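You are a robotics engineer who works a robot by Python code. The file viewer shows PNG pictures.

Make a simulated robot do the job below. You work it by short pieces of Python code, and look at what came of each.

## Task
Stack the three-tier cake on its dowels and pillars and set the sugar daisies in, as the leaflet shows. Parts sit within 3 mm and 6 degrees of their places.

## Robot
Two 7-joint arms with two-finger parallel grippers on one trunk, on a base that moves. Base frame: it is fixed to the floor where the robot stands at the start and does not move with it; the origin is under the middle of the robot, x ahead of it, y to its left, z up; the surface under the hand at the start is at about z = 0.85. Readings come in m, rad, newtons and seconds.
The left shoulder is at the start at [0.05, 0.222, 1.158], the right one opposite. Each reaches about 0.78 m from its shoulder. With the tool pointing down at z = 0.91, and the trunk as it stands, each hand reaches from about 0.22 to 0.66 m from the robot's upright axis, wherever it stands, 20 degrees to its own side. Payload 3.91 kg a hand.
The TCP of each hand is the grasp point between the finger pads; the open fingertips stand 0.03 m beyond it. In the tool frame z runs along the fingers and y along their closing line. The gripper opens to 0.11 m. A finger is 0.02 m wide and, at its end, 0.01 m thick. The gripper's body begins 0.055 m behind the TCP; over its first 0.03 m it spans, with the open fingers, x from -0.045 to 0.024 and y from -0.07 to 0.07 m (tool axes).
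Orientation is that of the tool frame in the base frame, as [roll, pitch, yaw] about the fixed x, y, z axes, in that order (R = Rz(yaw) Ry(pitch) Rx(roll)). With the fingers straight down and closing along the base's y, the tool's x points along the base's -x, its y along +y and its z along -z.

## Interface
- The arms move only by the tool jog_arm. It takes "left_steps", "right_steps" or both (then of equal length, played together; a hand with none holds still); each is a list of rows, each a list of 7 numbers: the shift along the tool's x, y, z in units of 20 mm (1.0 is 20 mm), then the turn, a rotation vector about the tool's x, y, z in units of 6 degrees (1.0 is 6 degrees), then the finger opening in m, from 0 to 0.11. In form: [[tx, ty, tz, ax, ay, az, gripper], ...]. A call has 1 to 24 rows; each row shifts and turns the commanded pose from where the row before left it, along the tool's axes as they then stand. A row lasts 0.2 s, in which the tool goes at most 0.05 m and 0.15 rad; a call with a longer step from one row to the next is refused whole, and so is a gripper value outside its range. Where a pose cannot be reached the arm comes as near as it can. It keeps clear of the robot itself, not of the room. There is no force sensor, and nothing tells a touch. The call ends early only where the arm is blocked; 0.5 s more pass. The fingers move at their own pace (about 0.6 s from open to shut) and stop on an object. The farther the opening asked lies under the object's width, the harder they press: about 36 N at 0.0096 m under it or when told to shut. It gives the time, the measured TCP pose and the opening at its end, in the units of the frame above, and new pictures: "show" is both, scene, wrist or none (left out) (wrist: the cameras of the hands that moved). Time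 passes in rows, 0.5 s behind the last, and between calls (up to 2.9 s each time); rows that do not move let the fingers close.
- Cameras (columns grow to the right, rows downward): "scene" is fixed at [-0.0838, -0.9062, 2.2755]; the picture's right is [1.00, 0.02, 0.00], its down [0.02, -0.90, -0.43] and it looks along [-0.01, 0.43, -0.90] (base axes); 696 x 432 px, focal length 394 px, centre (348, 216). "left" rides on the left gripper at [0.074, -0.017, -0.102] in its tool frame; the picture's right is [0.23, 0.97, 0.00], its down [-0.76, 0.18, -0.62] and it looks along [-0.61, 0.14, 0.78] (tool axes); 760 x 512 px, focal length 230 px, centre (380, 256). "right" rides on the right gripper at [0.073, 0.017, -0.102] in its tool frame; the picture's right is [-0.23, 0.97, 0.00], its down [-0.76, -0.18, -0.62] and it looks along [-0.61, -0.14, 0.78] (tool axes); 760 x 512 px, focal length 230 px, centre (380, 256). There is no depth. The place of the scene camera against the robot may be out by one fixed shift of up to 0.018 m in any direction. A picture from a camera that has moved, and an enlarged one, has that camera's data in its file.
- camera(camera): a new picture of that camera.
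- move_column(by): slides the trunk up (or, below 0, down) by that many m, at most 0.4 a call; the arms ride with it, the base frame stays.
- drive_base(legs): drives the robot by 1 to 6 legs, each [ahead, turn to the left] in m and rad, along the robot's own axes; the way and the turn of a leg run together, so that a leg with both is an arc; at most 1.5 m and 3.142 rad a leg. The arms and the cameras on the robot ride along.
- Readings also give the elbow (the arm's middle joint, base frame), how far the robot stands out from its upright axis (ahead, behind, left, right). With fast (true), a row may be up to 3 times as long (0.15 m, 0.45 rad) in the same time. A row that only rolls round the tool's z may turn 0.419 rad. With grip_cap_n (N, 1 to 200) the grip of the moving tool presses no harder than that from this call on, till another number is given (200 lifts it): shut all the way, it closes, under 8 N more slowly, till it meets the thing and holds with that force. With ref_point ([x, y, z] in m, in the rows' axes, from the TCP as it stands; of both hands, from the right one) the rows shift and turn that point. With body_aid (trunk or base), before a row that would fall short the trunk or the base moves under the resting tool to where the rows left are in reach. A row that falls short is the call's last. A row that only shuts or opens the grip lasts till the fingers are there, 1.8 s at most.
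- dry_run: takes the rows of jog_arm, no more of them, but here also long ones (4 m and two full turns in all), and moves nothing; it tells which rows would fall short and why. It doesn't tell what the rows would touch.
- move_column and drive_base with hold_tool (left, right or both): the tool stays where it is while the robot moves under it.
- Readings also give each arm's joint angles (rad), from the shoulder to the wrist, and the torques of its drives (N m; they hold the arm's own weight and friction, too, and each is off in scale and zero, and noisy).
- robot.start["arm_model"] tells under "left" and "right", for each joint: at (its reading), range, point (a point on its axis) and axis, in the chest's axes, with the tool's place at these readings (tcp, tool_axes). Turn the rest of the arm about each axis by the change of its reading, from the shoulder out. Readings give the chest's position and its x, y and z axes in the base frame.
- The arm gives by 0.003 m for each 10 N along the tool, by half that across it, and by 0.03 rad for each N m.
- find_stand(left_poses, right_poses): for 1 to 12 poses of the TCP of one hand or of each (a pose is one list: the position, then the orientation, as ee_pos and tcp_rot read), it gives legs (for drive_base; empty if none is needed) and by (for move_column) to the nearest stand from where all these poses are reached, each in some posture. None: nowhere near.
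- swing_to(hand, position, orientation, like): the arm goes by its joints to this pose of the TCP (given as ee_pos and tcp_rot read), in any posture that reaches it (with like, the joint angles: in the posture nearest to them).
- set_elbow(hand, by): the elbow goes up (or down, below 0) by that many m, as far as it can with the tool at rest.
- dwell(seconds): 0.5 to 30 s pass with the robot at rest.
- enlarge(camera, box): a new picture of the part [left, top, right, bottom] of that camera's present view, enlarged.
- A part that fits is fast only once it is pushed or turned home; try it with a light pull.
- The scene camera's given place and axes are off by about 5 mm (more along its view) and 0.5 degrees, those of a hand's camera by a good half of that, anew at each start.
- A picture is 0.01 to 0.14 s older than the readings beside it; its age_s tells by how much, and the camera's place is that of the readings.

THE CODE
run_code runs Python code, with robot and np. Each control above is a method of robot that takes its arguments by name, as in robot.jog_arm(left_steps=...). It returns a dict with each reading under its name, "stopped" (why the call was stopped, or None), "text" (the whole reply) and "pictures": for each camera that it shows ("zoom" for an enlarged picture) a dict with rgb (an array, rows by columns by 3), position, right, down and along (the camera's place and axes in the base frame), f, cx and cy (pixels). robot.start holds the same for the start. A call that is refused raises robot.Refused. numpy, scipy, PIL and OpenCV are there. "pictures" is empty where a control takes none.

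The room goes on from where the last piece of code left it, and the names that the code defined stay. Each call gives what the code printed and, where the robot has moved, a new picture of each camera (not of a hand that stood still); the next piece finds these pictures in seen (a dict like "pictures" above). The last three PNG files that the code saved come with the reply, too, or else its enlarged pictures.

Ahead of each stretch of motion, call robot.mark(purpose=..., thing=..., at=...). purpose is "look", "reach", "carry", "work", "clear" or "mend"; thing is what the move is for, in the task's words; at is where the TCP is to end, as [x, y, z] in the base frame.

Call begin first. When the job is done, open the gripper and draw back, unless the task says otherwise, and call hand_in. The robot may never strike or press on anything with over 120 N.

Request:
begin()

```text
The code runs in /workdir/runs/start0.
t: 0.0
left_ee_pos: [0.3991, -0.0496, 1.162]
left_tcp_rot: [3.141, 0.0, -3.141]
left_finger_gap: 0.1103
left_joint angles: [2.114, 0.058, -1.62, 1.337, -1.04, 1.679, -1.847]
left_joint torques: [11.81, 3.19, 3.93, -3.75, 0.16, 0.03, 0.0]
left_elbow: [0.3072, 0.219, 1.3106]
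right_ee_pos: [0.3425, -0.3837, 1.181]
right_tcp_rot: [-3.141, -0.001, -3.14]
right_finger_gap: 0.11
right_joint angles: [-0.168, 1.986, 0.593, 1.801, -1.059, 1.841, -2.683]
right_joint torques: [5.56, 12.67, 7.89, -3.15, 0.08, 0.03, 0.06]
right_elbow: [0.0901, -0.4892, 1.2847]
trunk travel left (down, up): [-0.4, 0.082]
robot x, y, heading: [0.0021, 0.0035, 0.008]
stands out: [0.445, 0.293, 0.293, 0.56]
chest position: [-0.0003, 0.0004, 1.1578]
chest axes: [[1.0, 0.0, 0.0], [0.0, 1.0, 0.0], [0.0, 0.0, 1.0]]
at 0 s; pictures: scene, right, left
```

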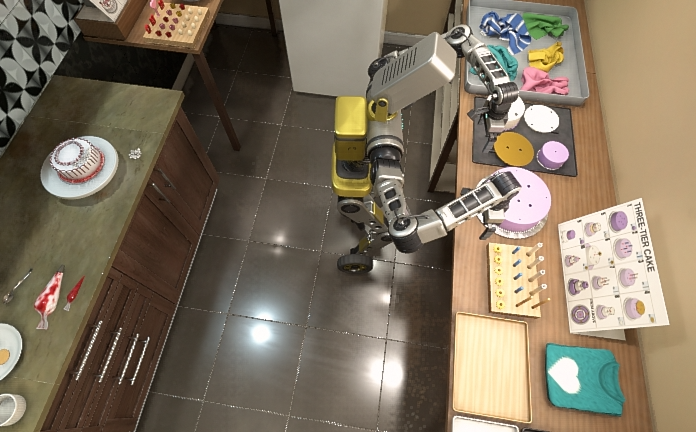

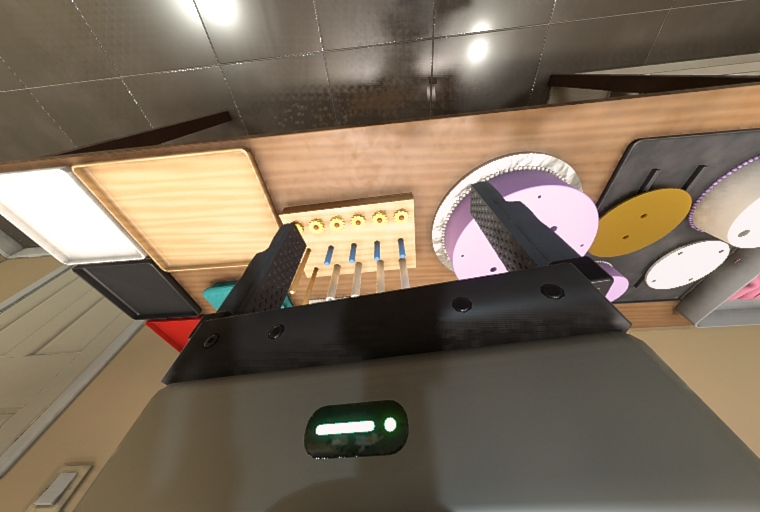

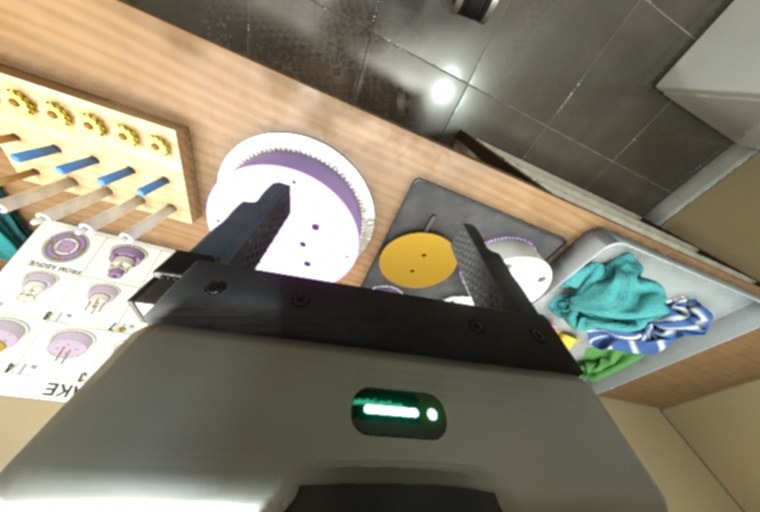

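```python
from PIL import Image
print(robot.start.keys())
print(robot.start['arm_model'])
for c,p in robot.start['pictures'].items():
    print(c,{k:v for k,v in p.items() if k!='rgb'})
def save(r,name,cam='zoom',rot=0):
    im=Image.fromarray(r['pictures'][cam]['rgb'])
    if rot: im=im.rotate(rot,expand=True)
    im.save(name)
    return im.size
r=robot.enlarge(camera='scene',box=[550,195,680,340])
print(save(r,'leaf.png',rot=90), {k:v for k,v in r['pictures']['zoom'].items() if k!='rgb'})
r=robot.enlarge(camera='scene',box=[465,90,590,240]); print(save(r,'z2.png'))
r=robot.enlarge(camera='scene',box=[475,230,565,325]); print(save(r,'z3.png'))
```

```text
dict_keys(['stopped', 'text', 't', 'left_ee_pos', 'left_tcp_rot', 'left_finger_gap', 'left_joint angles', 'left_joint torques', 'left_elbow', 'right_ee_pos', 'right_tcp_rot', 'right_finger_gap', 'right_joint angles', 'right_joint torques', 'right_elbow', 'trunk travel left (down, up)', 'robot x, y, heading', 'stands out', 'chest position', 'chest axes', 'pictures', 'arm_model'])
{'left': {'at': [2.1129, 0.05812, -1.61914, 1.33622, -1.03952, 1.67883, -1.84569], 'range': [[-1.15192, 2.96706], [-0.40143, 2.56563], [-2.56563, 2.56563], [0.03491, 2.51327], [-2.86234, 2.86234], [-2.00713, 2.00713], [-3.00197, 3.00197]], 'point': [[0.05, 0.1578, 0.0], [0.05, 0.2222, 0.0], [0.1264, 0.2274, 0.046], [0.306, 0.2196, 0.153], [0.3473, 0.1372, 0.1731], [0.4004, -0.0501, 0.1944], [0.4004, -0.0501, 0.1394]], 'axis': [[0.0, -1.0, 0.0], [-0.5159, 0.0, 0.8567], [-0.8552, -0.0581, -0.515], [0.5129, 0.0483, -0.8571], [-0.2713, 0.9563, -0.1085], [0.962, 0.273, -0.0001], [-0.0001, 0.0006, 1.0]], 'slides': [False, False, False, False, False, False, False], 'tcp': [0.4005, -0.0502, 0.0044], 'tool_axes': [[-1.0, -0.0016, -0.0001], [-0.0016, 1.0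, -0.0006], [0.0001, -0.0006, -1.0]]}, 'right': {'at': [-0.16703, 1.98618, 0.59359, 1.80066, -1.05976, 1.8408, -2.68205], 'range': [[-1.15192, 2.96706], [-0.40143, 2.56563], [-2.56563, 2.56563], [0.03491, 2.51327], [-2.86234, 2.86234], [-2.00713, 2.00713], [-3.00197, 3.00197]], 'point': [[0.05, -0.1578, 0.0], [0.05, -0.2222, 0.0], [0.056, -0.3039, 0.0355], [0.088, -0.49, 0.1257], [0.173, -0.4674, 0.1597], [0.3421, -0.3835, 0.2119], [0.3421, -0.3835, 0.1569]], 'axis': [[0.0, -1.0, 0.0], [-0.9861, 0.0, 0.1663], [0.0671, -0.915, 0.3979], [-0.4254, 0.3345, 0.8409], [0.8635, 0.4282, 0.2665], [-0.4444, 0.8959, 0.0005], [-0.0004, 0.0004, -1.0]], 'slides': [False, False, False, False, False, False, False], 'tcp': [0.342, -0.3834, 0.0219], 'tool_axes': [[-1.0, -0.0009, 0.0004], [-0.0009, 1.0, 0.0004], [-0.0004, 0.0004, -1.0]]}}
scene {'position': array([-0.0838, -0.9062,  2.2755]), 'right': array([0.9998, 0.0184, 0.    ]), 'down': array([ 0.0166, -0.903 , -0.4293]), 'along': array([-0.0079,  0.4292, -0.9032]), 'f': 394.5, 'cx': 348.0, 'cy': 216.0, 'age_s': 0.019}
right {'position': array([ 0.2681, -0.366 ,  1.2823]), 'right': array([2.277e-01, 9.738e-01, 9.000e-04]), 'down': array([ 0.7616, -0.1786,  0.6229]), 'along': array([ 0.6067, -0.1412, -0.7823]), 'f': 230.3, 'cx': 380.0, 'cy': 256.0, 'age_s': 0.025}
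left {'position': array([ 0.3279, -0.0667,  1.2648]), 'right': array([-0.2286,  0.9735, -0.0012]), 'down': array([0.761 , 0.1796, 0.6234]), 'along': array([ 0.6072,  0.1415, -0.7819]), 'f': 230.3, 'cx': 380.0, 'cy': 256.0, 'age_s': 0.032}
(432, 696) {'position': array([-0.0838, -0.9062,  2.2755]), 'right': array([0.9998, 0.0184, 0.    ]), 'down': array([ 0.0166, -0.903 , -0.4293]), 'along': array([-0.0079,  0.4292, -0.9032]), 'f': 1175.3, 'cx': -340.8, 'cy': 62.6, 'age_s': 0.019}
(696, 432)
(696, 432)
at 0 s; pictures: leaf.png, z2.png, z3.png
```

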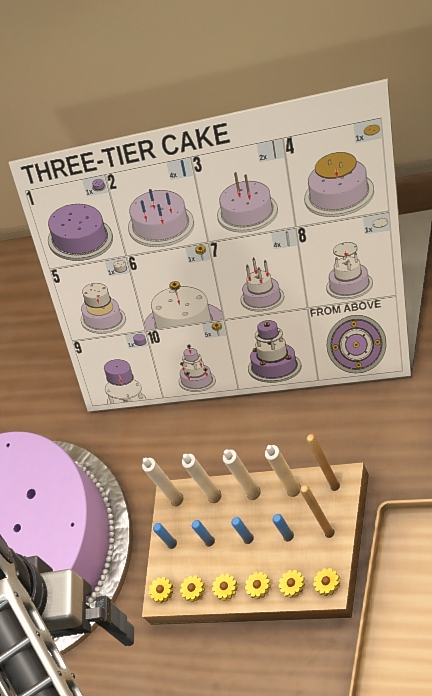

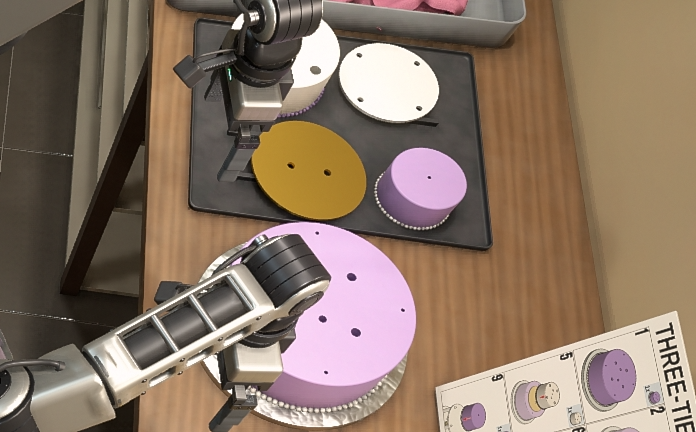

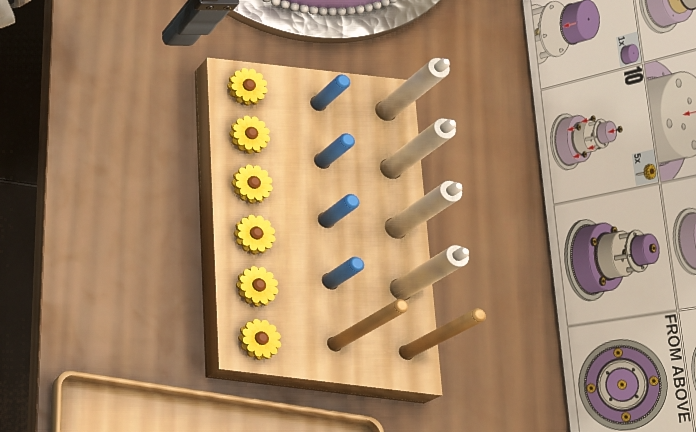

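```python
import cv2
def zoom(cam,box):
    return robot.enlarge(camera=cam,box=[int(b) for b in box])['pictures']['zoom']
def sv(p,name,rot=0,sc=1):
    im=Image.fromarray(p['rgb'] if isinstance(p,dict) else p)
    if rot: im=im.rotate(rot,expand=True)
    if sc!=1: im=im.resize((int(im.width*sc),int(im.height*sc)),Image.LANCZOS)
    im.save(name)
p1=zoom('scene',[570,200,670,262]); sv(p1,'l1.png',90,2)
p2=zoom('scene',[560,235,670,303]); sv(p2,'l2.png',90,2)
p3=zoom('scene',[560,270,670,338]); sv(p3,'l3.png',90,2)
```

```text
at 0 s; pictures: l1.png, l2.png, l3.png
```

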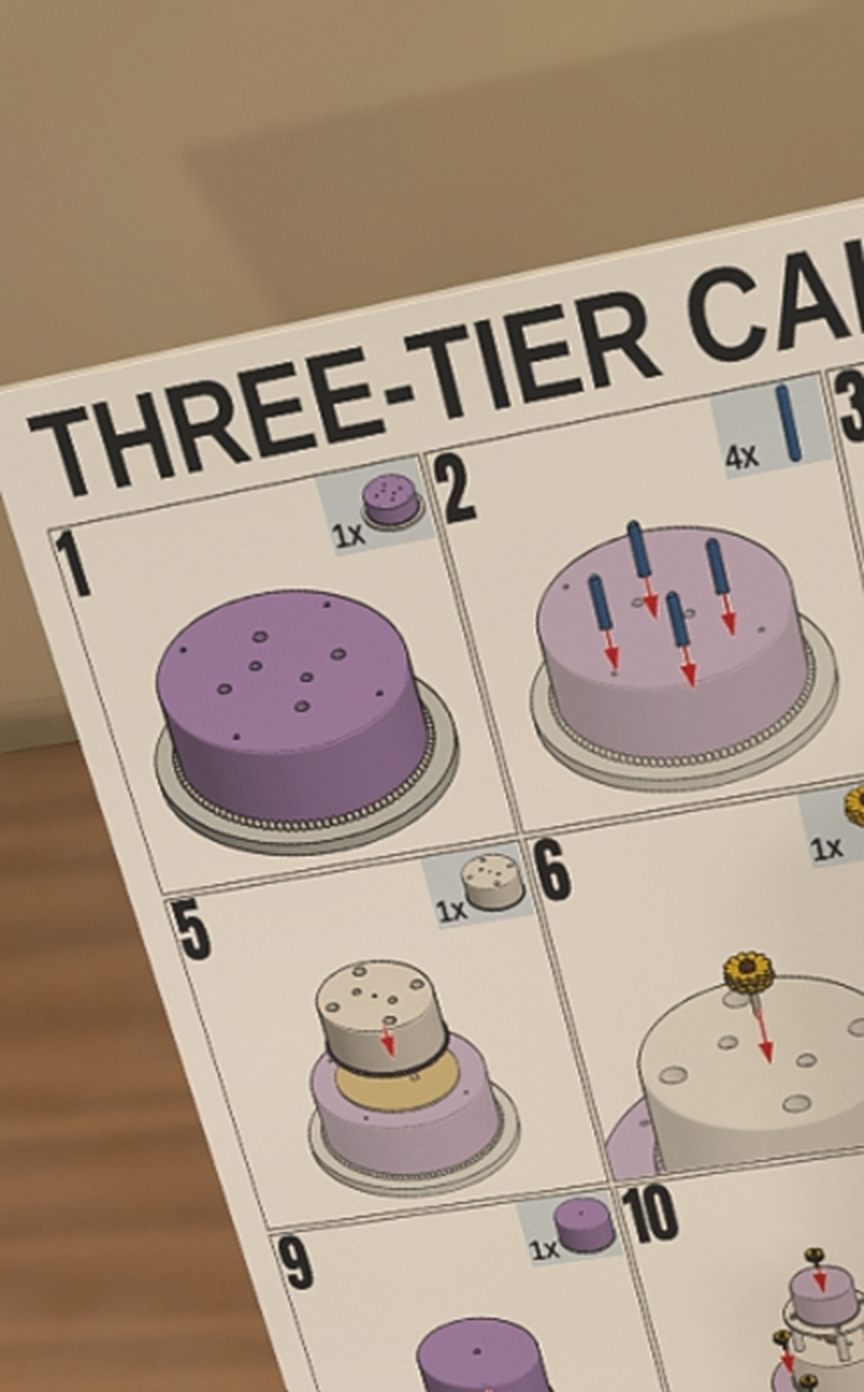

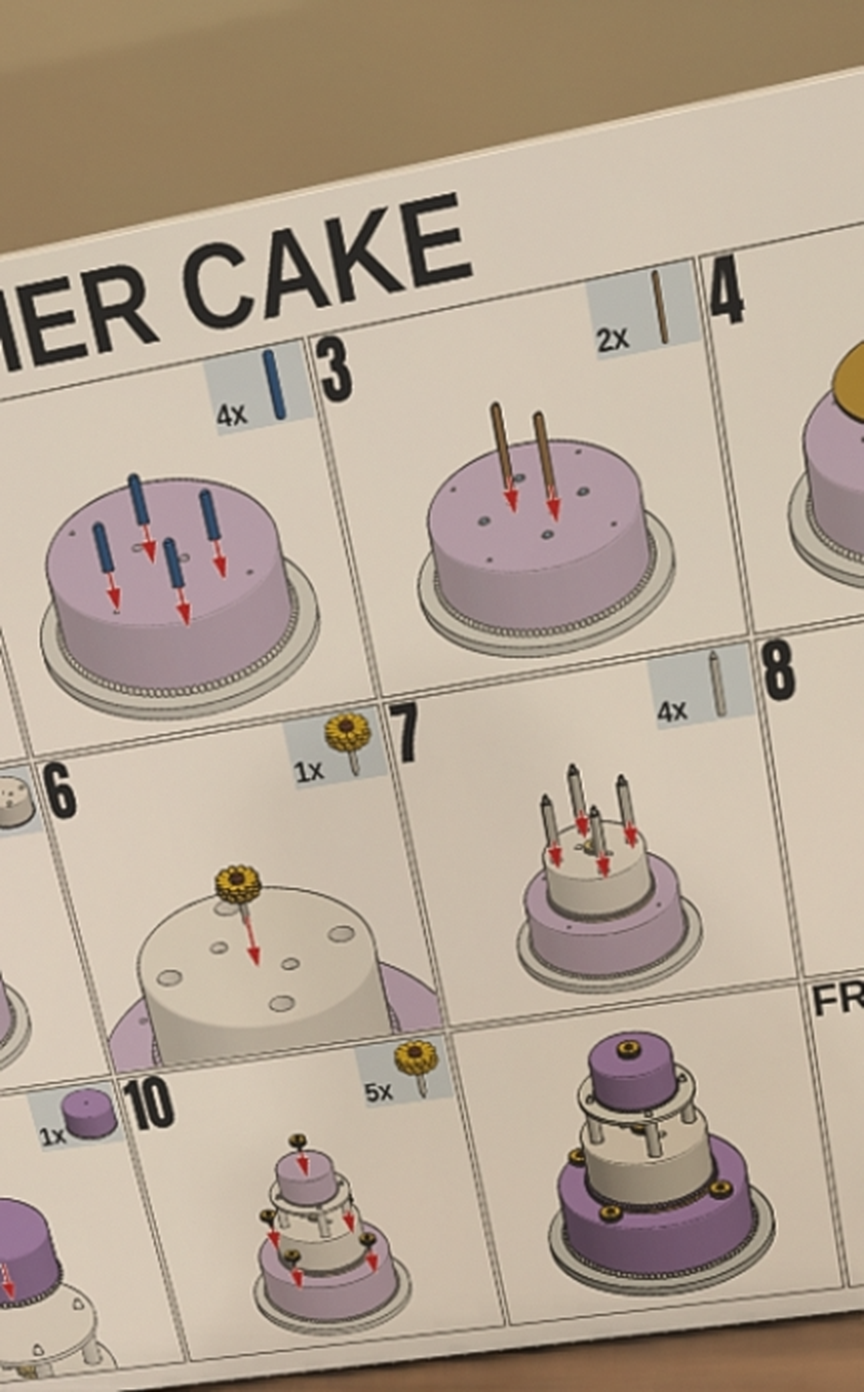

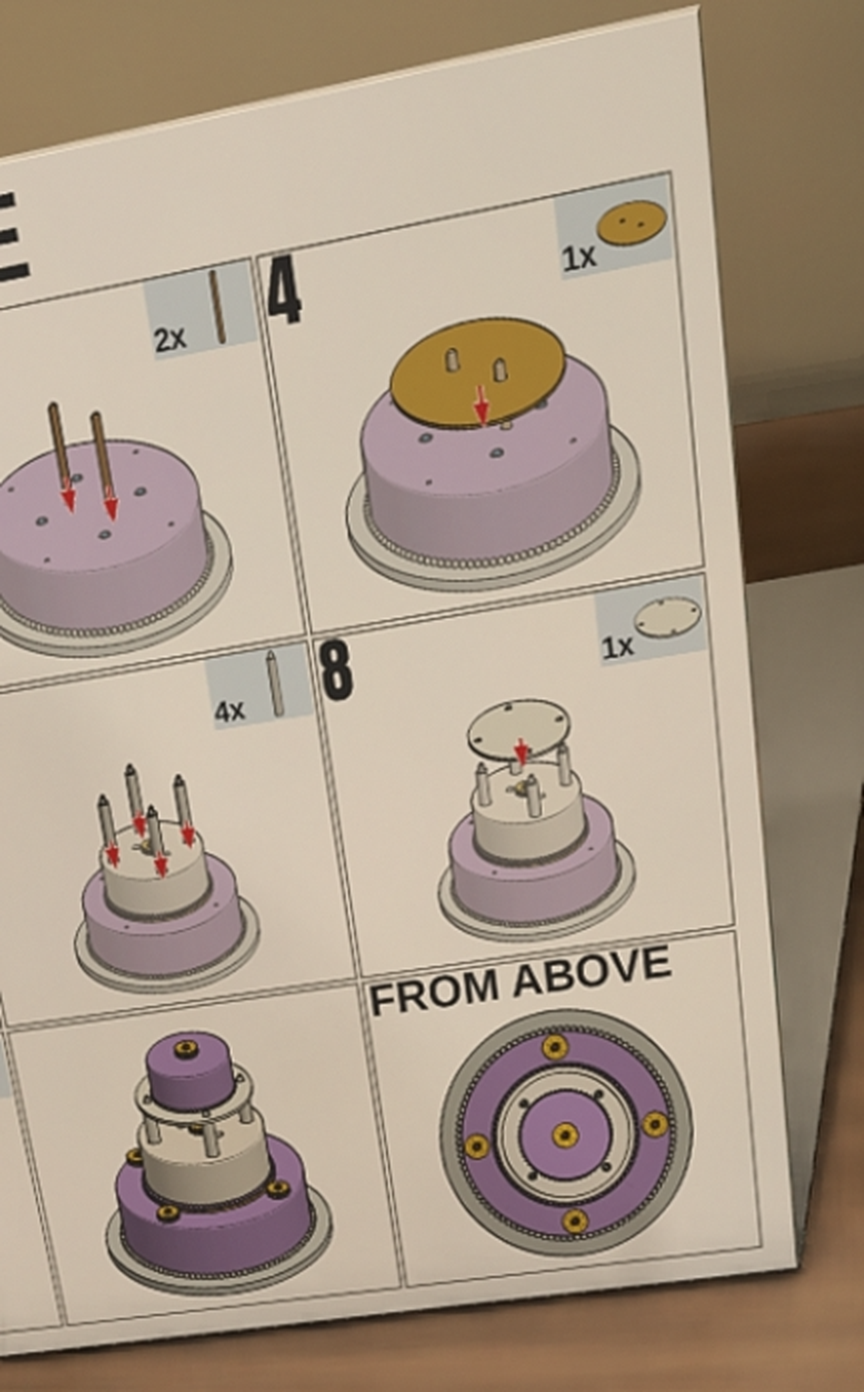

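```python
p1=zoom('scene',[555,210,615,275]); sv(p1,'l1.png',90,2)
pA=zoom('scene',[470,95,586,167]); sv(pA,'l2.png',0,2)
pB=zoom('scene',[460,165,576,237]); sv(pB,'l3.png',0,2)
print(pA['f'],pB['f'])
```

```text
2366.9 2366.9
at 0 s; pictures: l1.png, l2.png, l3.png
```

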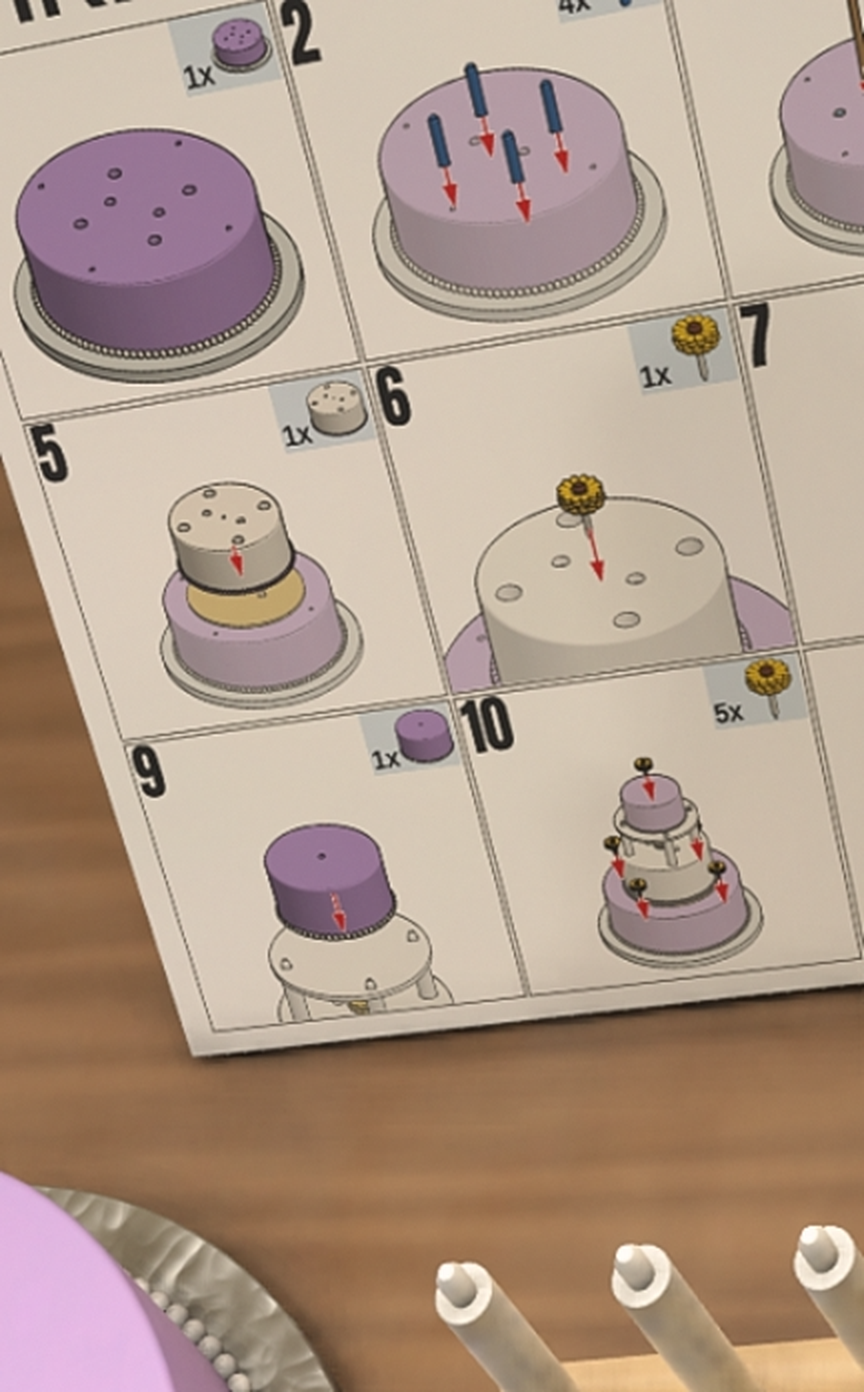

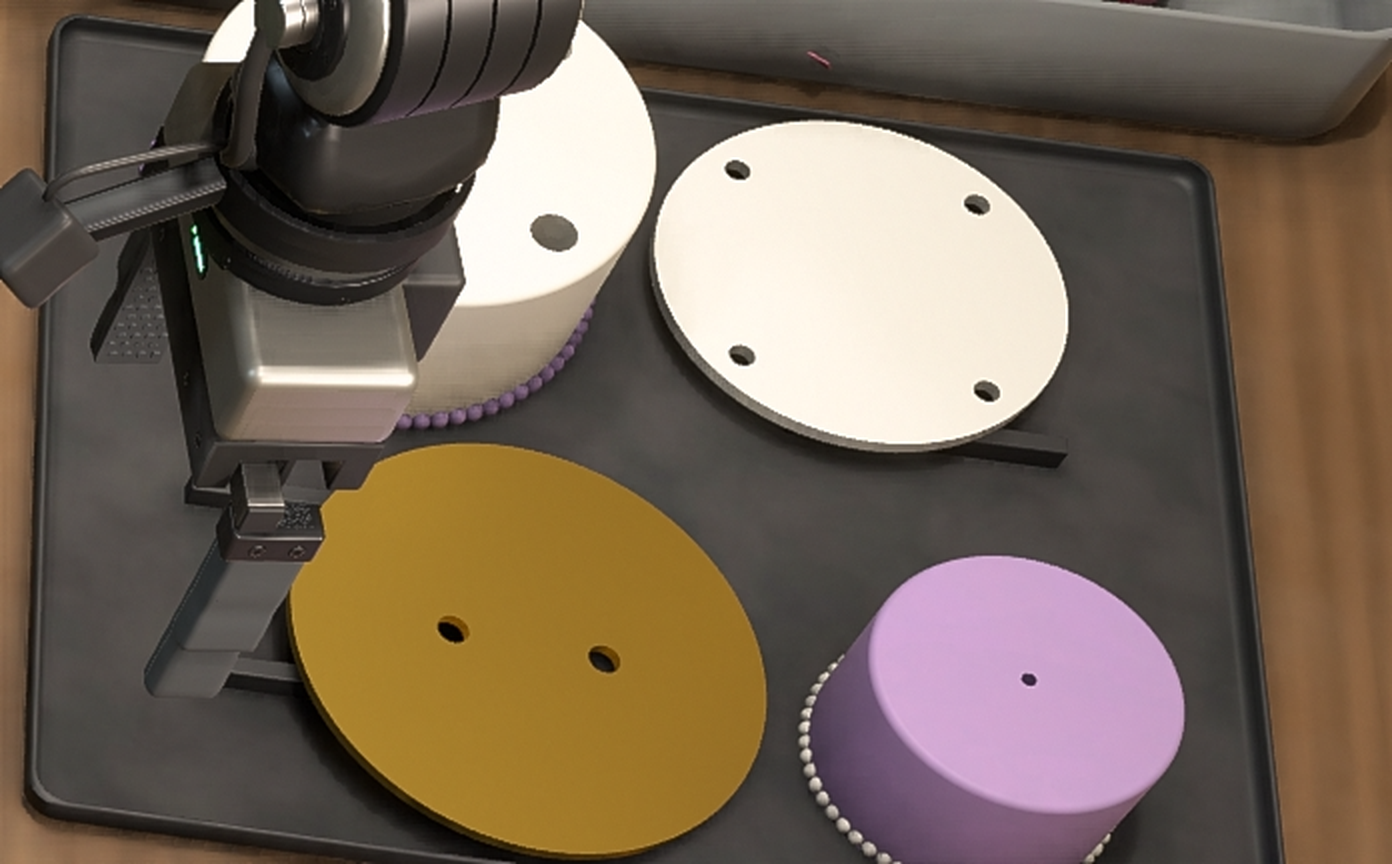

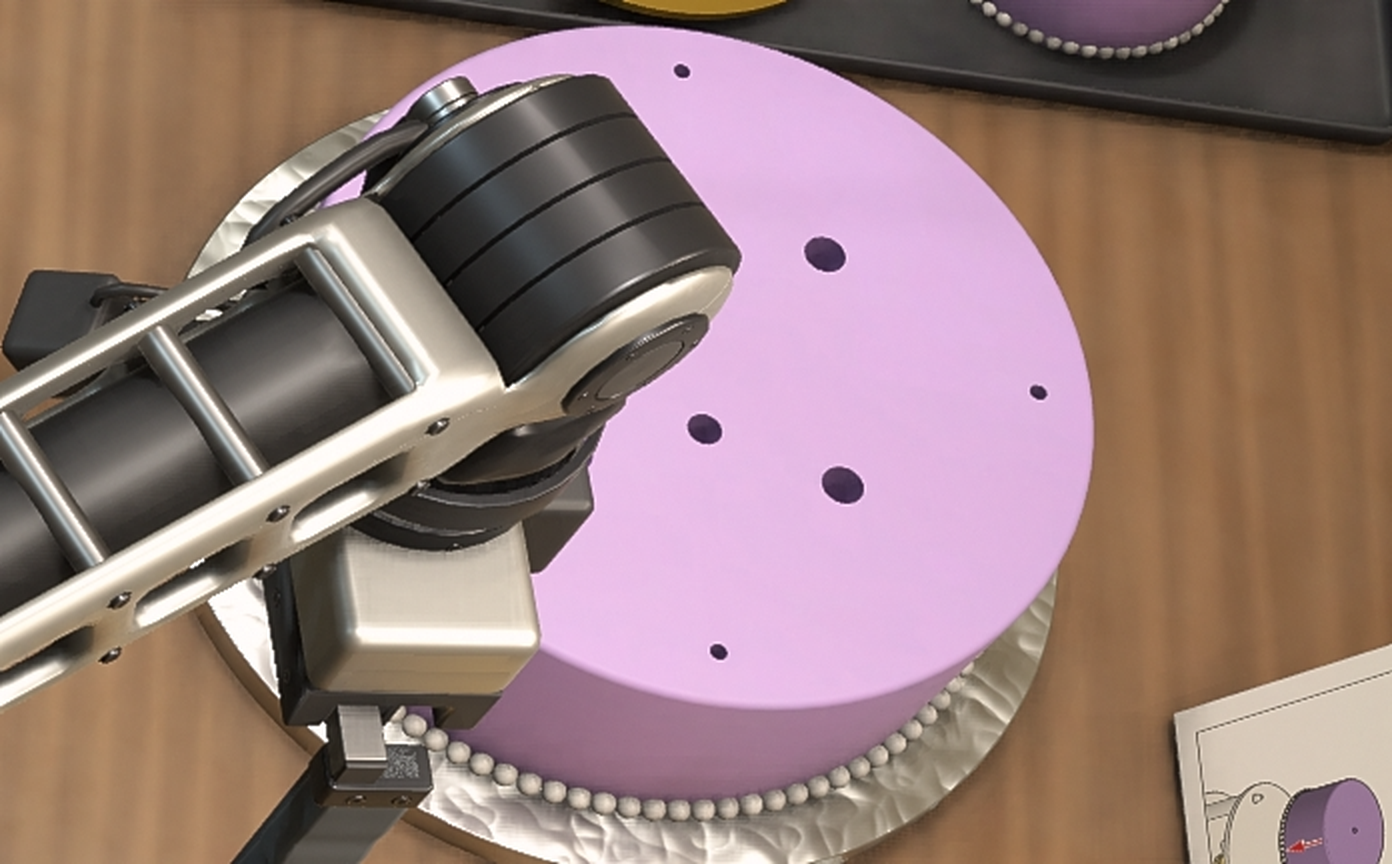

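```python
S0={}
S0['scA']=pA; S0['scB']=pB
S0['scC']=zoom('scene',[462,240,578,312])
S0['scC2']=zoom('scene',[462,255,578,327])
S0['R1']=zoom('right',[270,180,430,300]); sv(S0['R1'],'l1.png',0,2)
S0['L1']=zoom('left',[195,120,395,290]); sv(S0['L1'],'l2.png',0,2)
S0['L2']=zoom('left',[365,190,565,310]); sv(S0['L2'],'l3.png',0,2)
print(S0['R1']['rgb'].shape)
```

```text
(512, 760, 3)
at 0 s; pictures: l1.png, l2.png, l3.png
```

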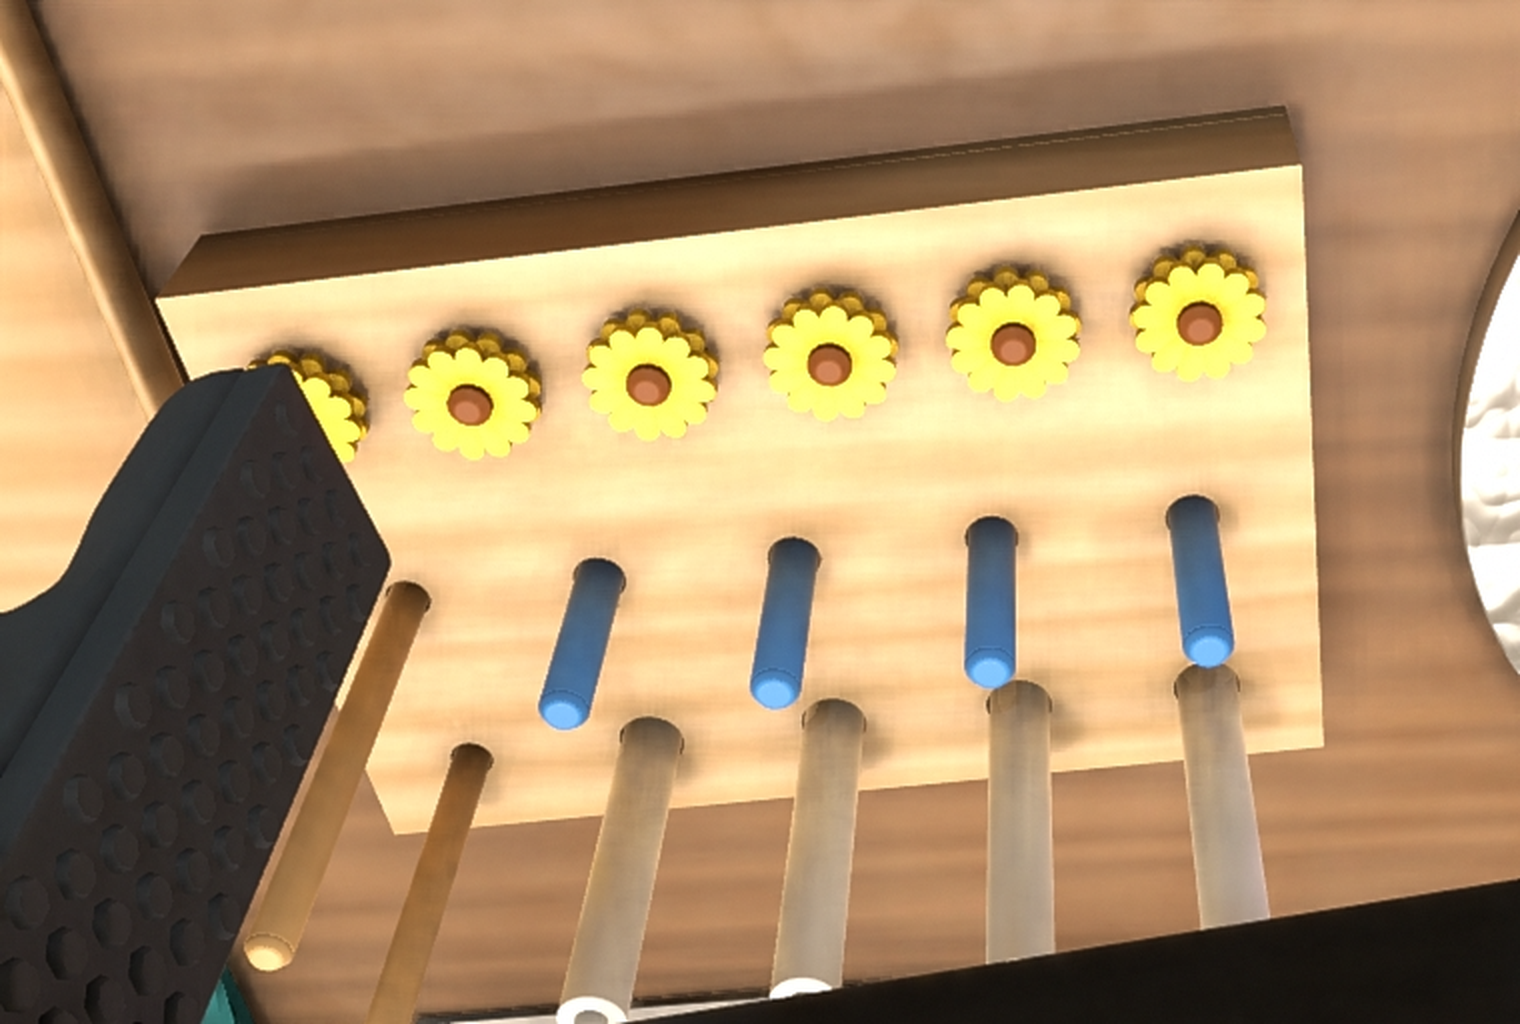

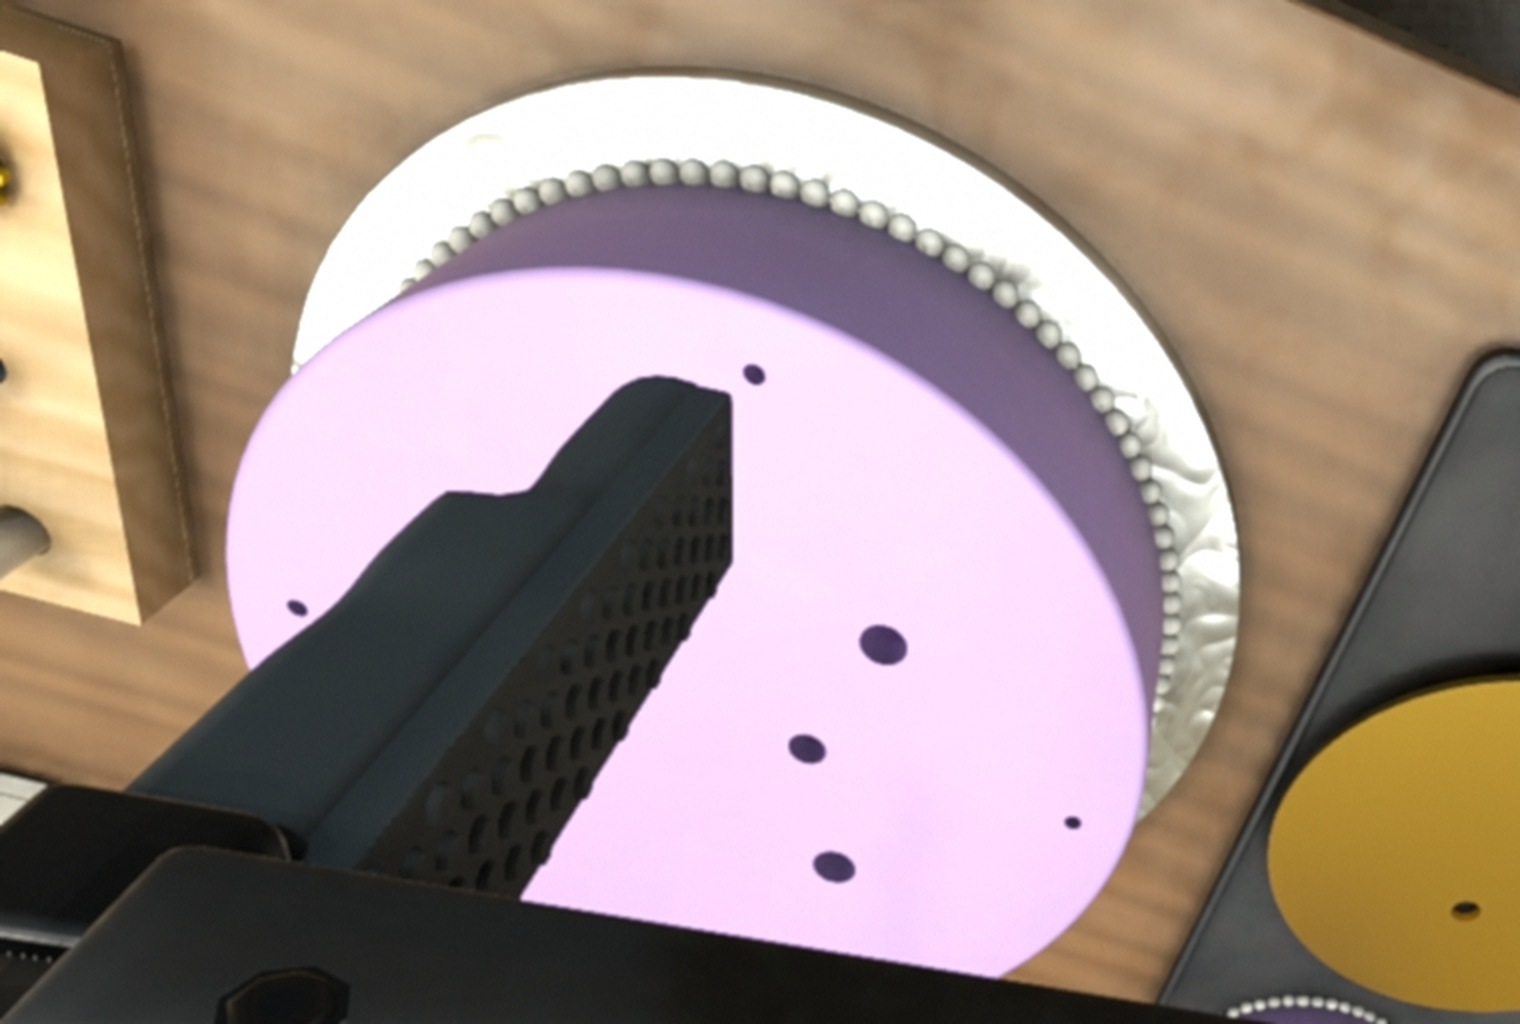

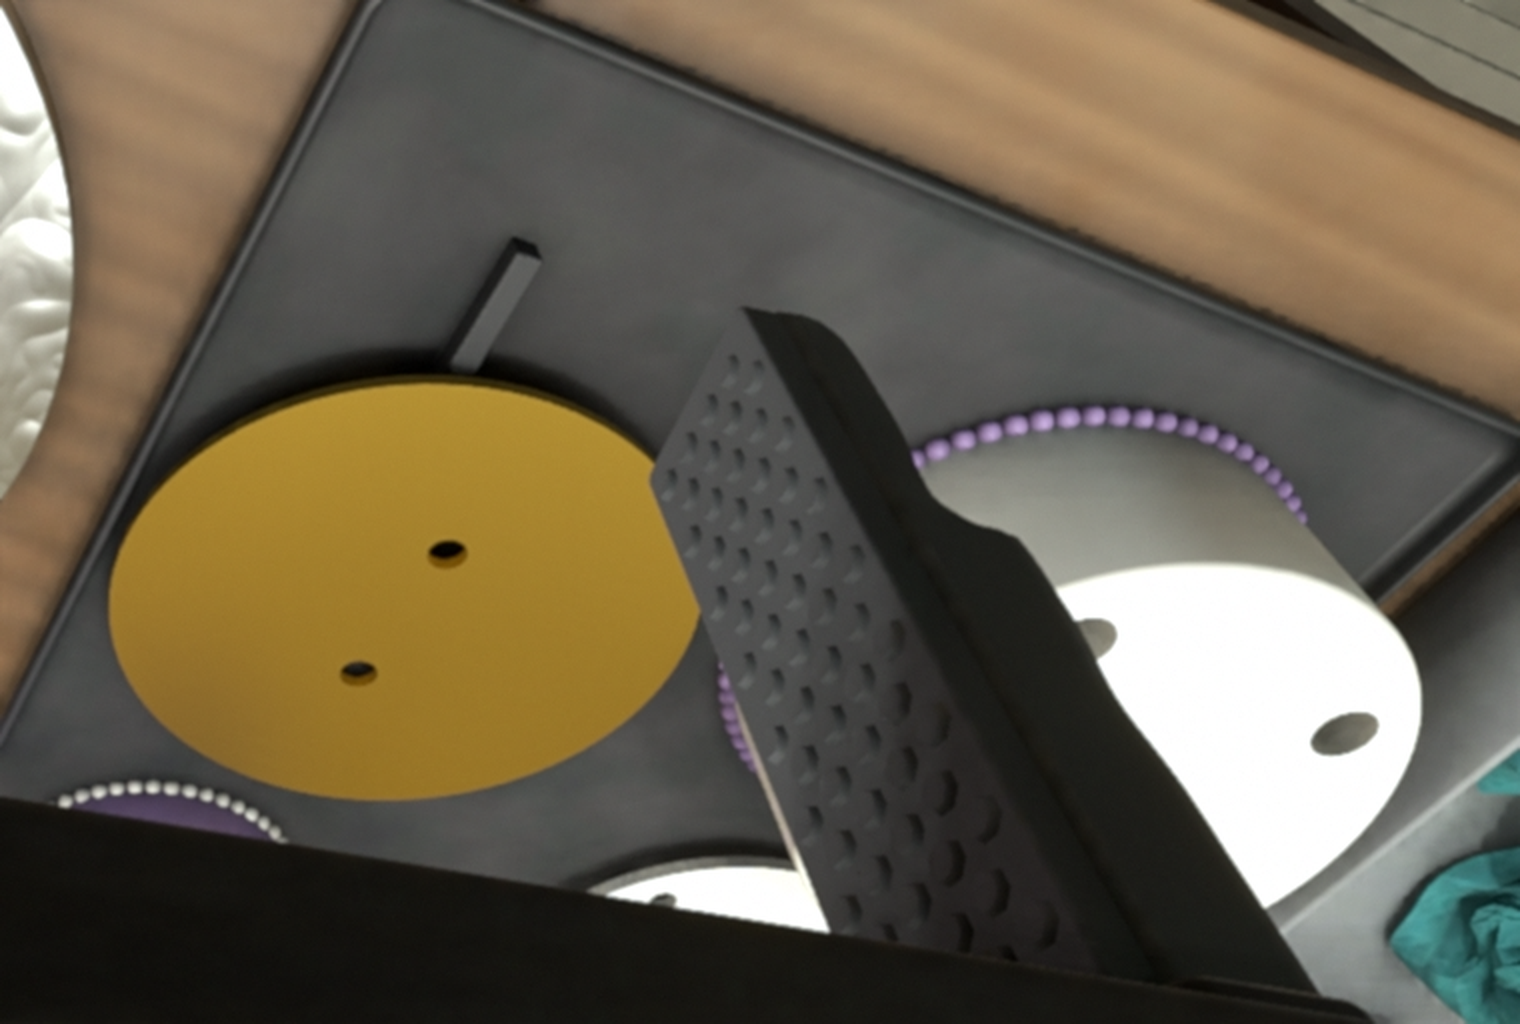

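```python
S0['R2']=zoom('right',[425,145,615,290]); sv(S0['R2'],'l1.png',0,2)
S0['R3']=zoom('right',[580,150,760,305]); sv(S0['R3'],'l2.png',0,2)
S0['L3']=zoom('left',[0,70,220,240]); sv(S0['L3'],'l3.png',0,2)
```

```text
at 0 s; pictures: l1.png, l2.png, l3.png
```

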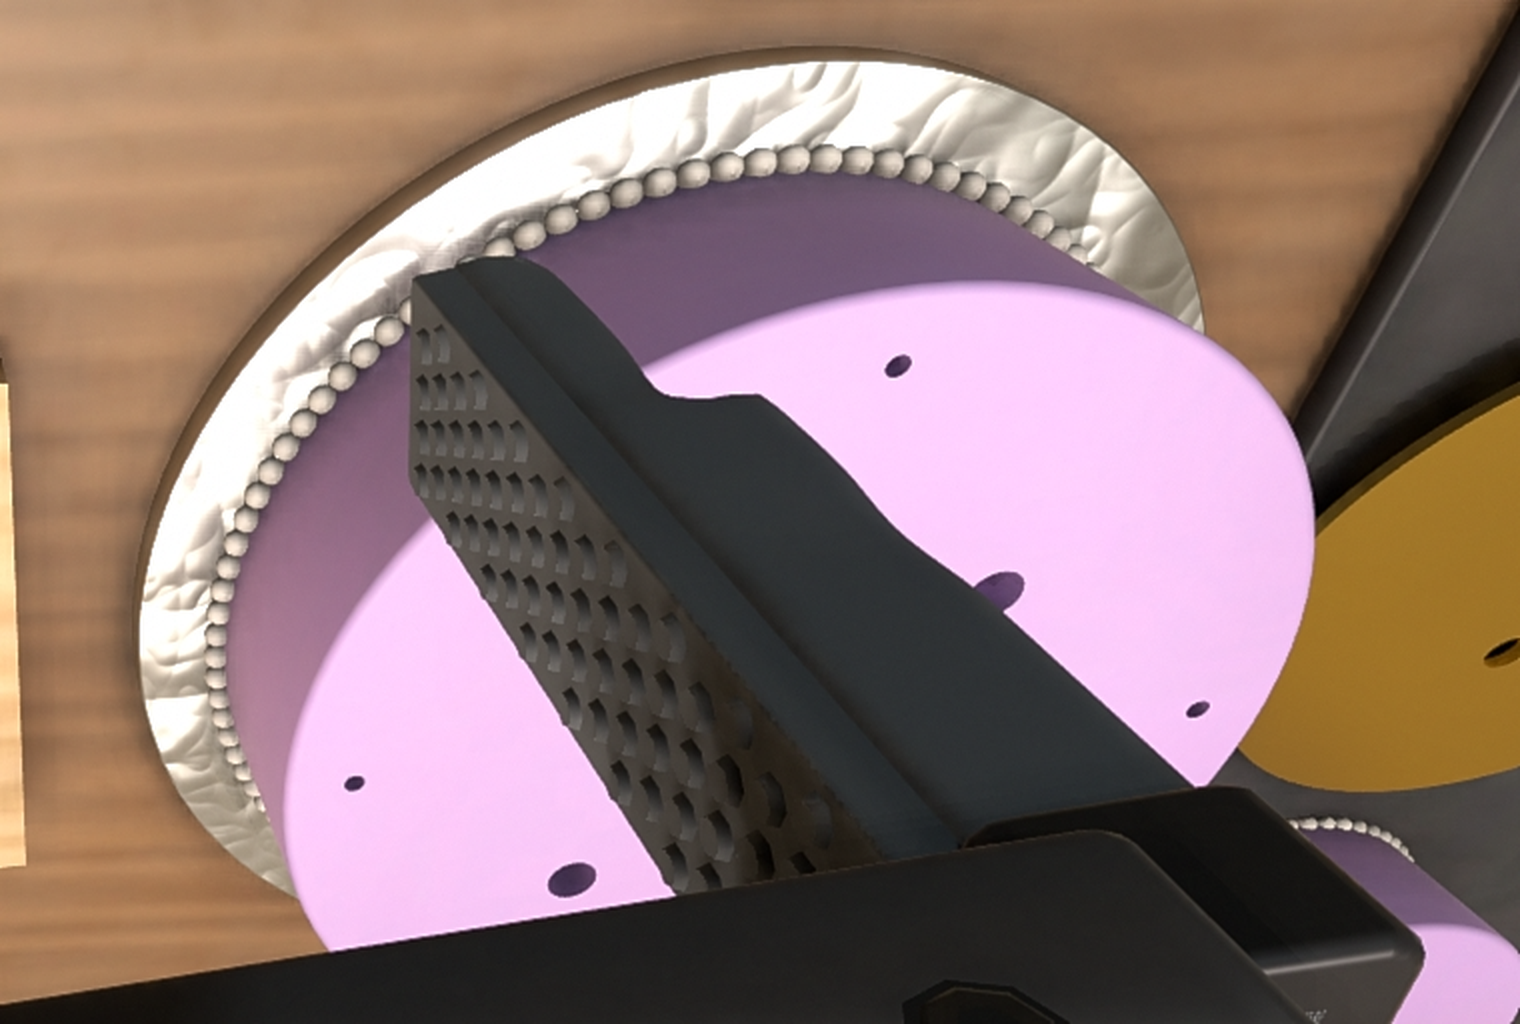

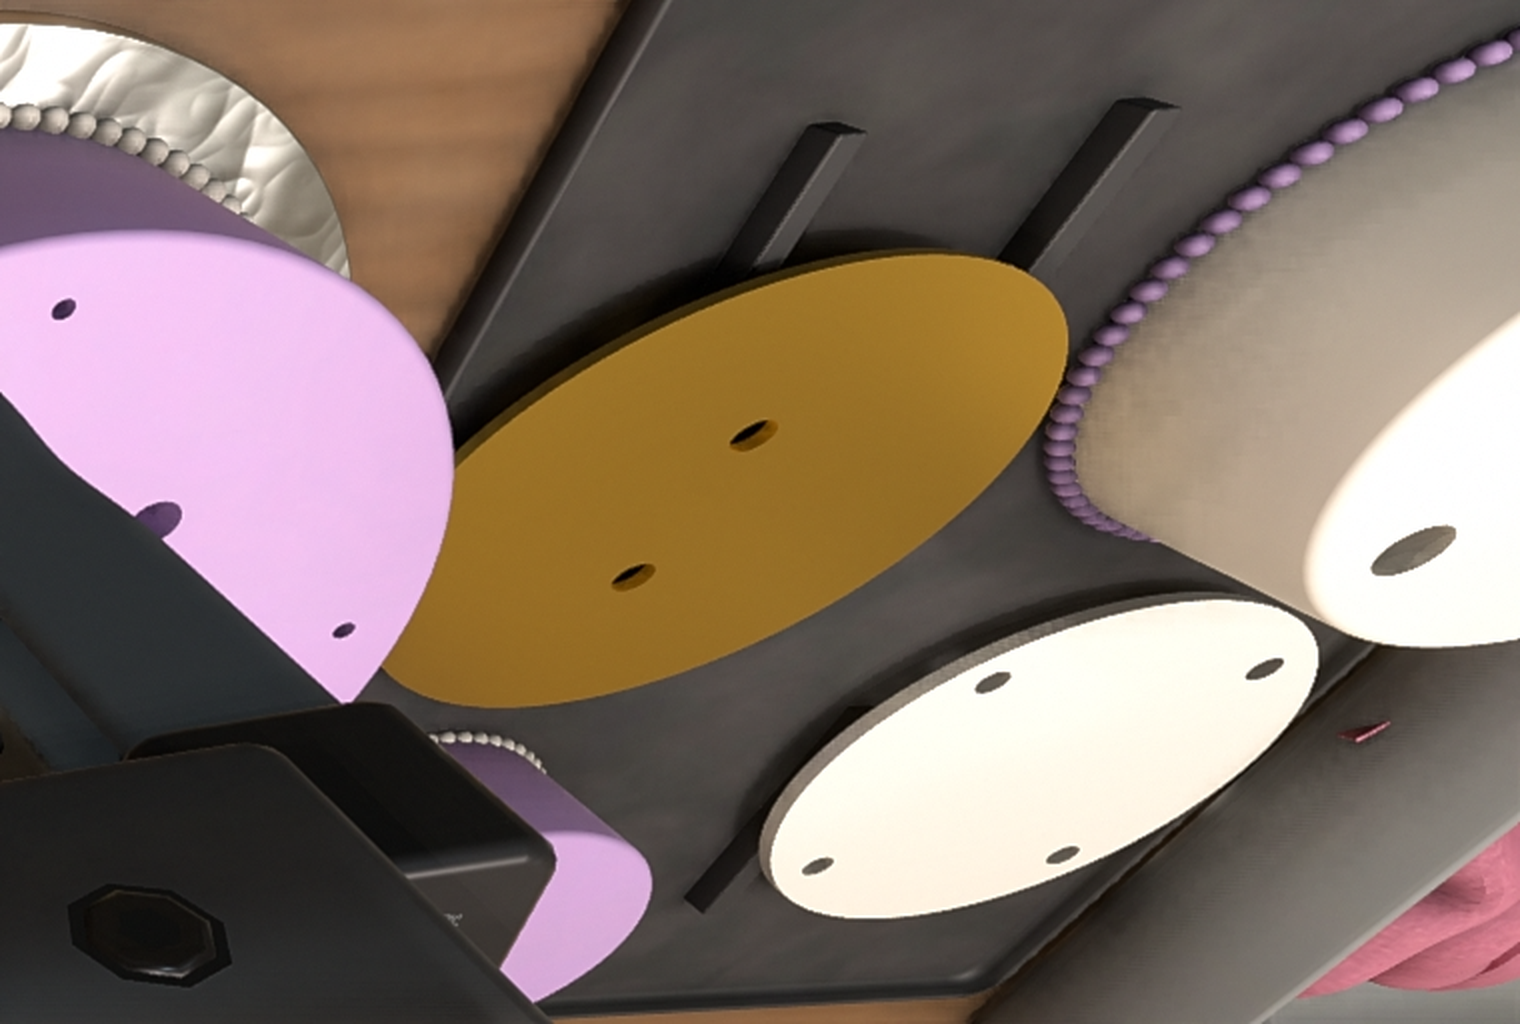

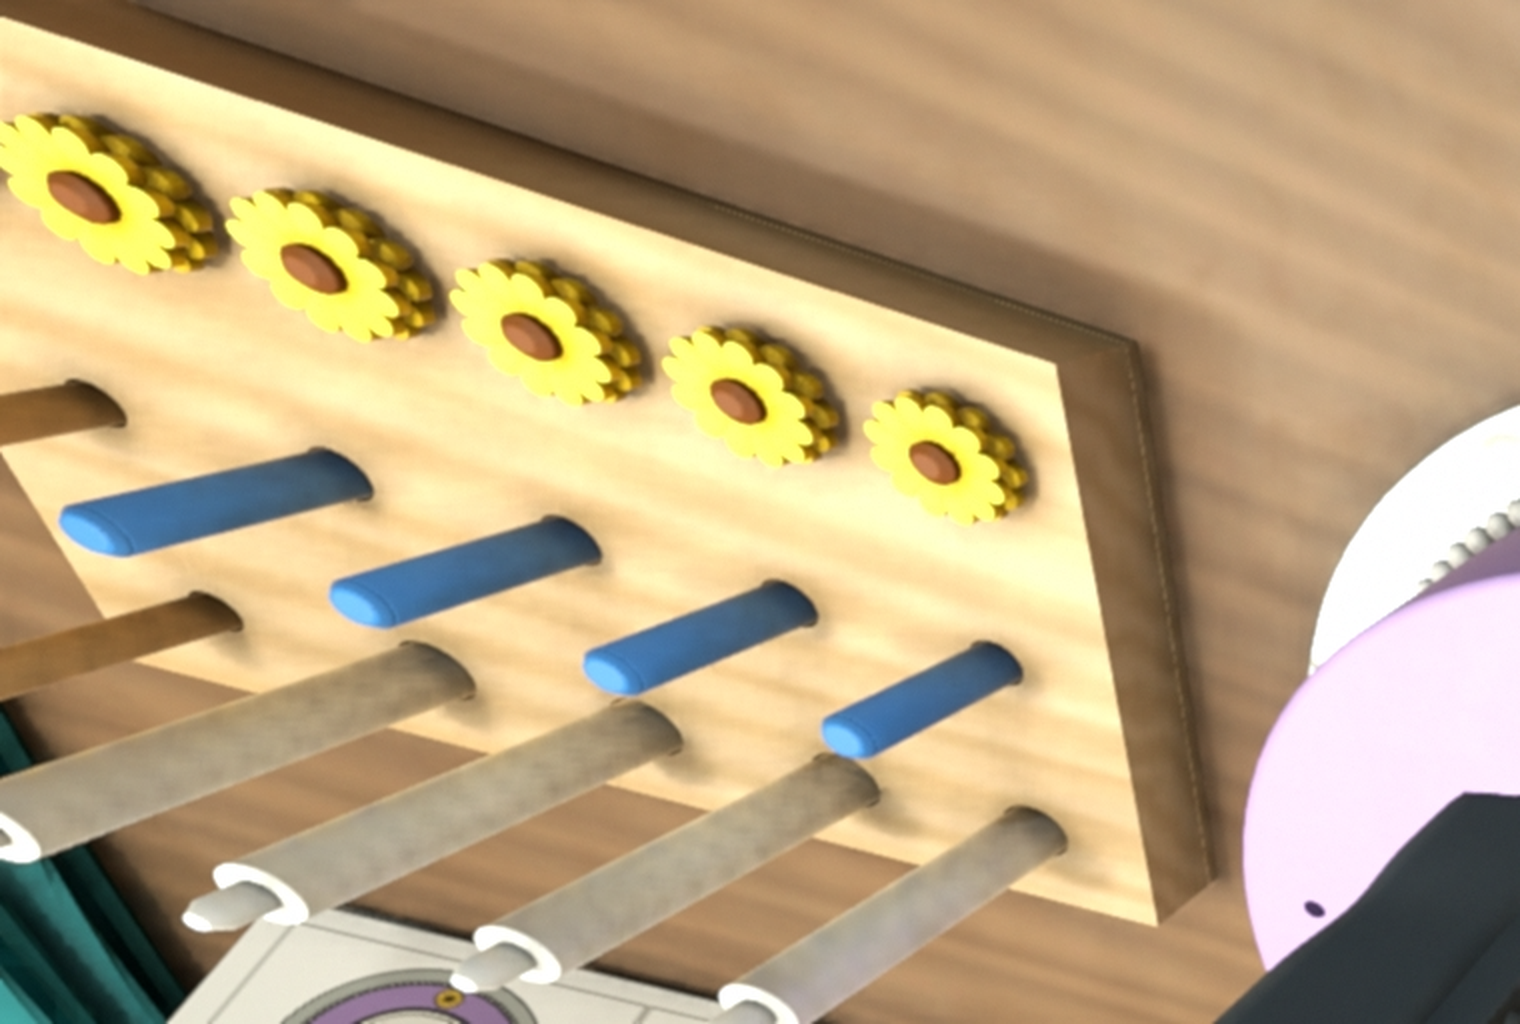

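```python
S0['scC']=zoom('scene',[460,240,576,312]); sv(S0['scC'],'l1.png',0,2)
S0['scC2']=zoom('scene',[460,255,576,327]); sv(S0['scC2'],'l2.png',0,2)
```

```text
at 0 s; pictures: l1.png, l2.png
```

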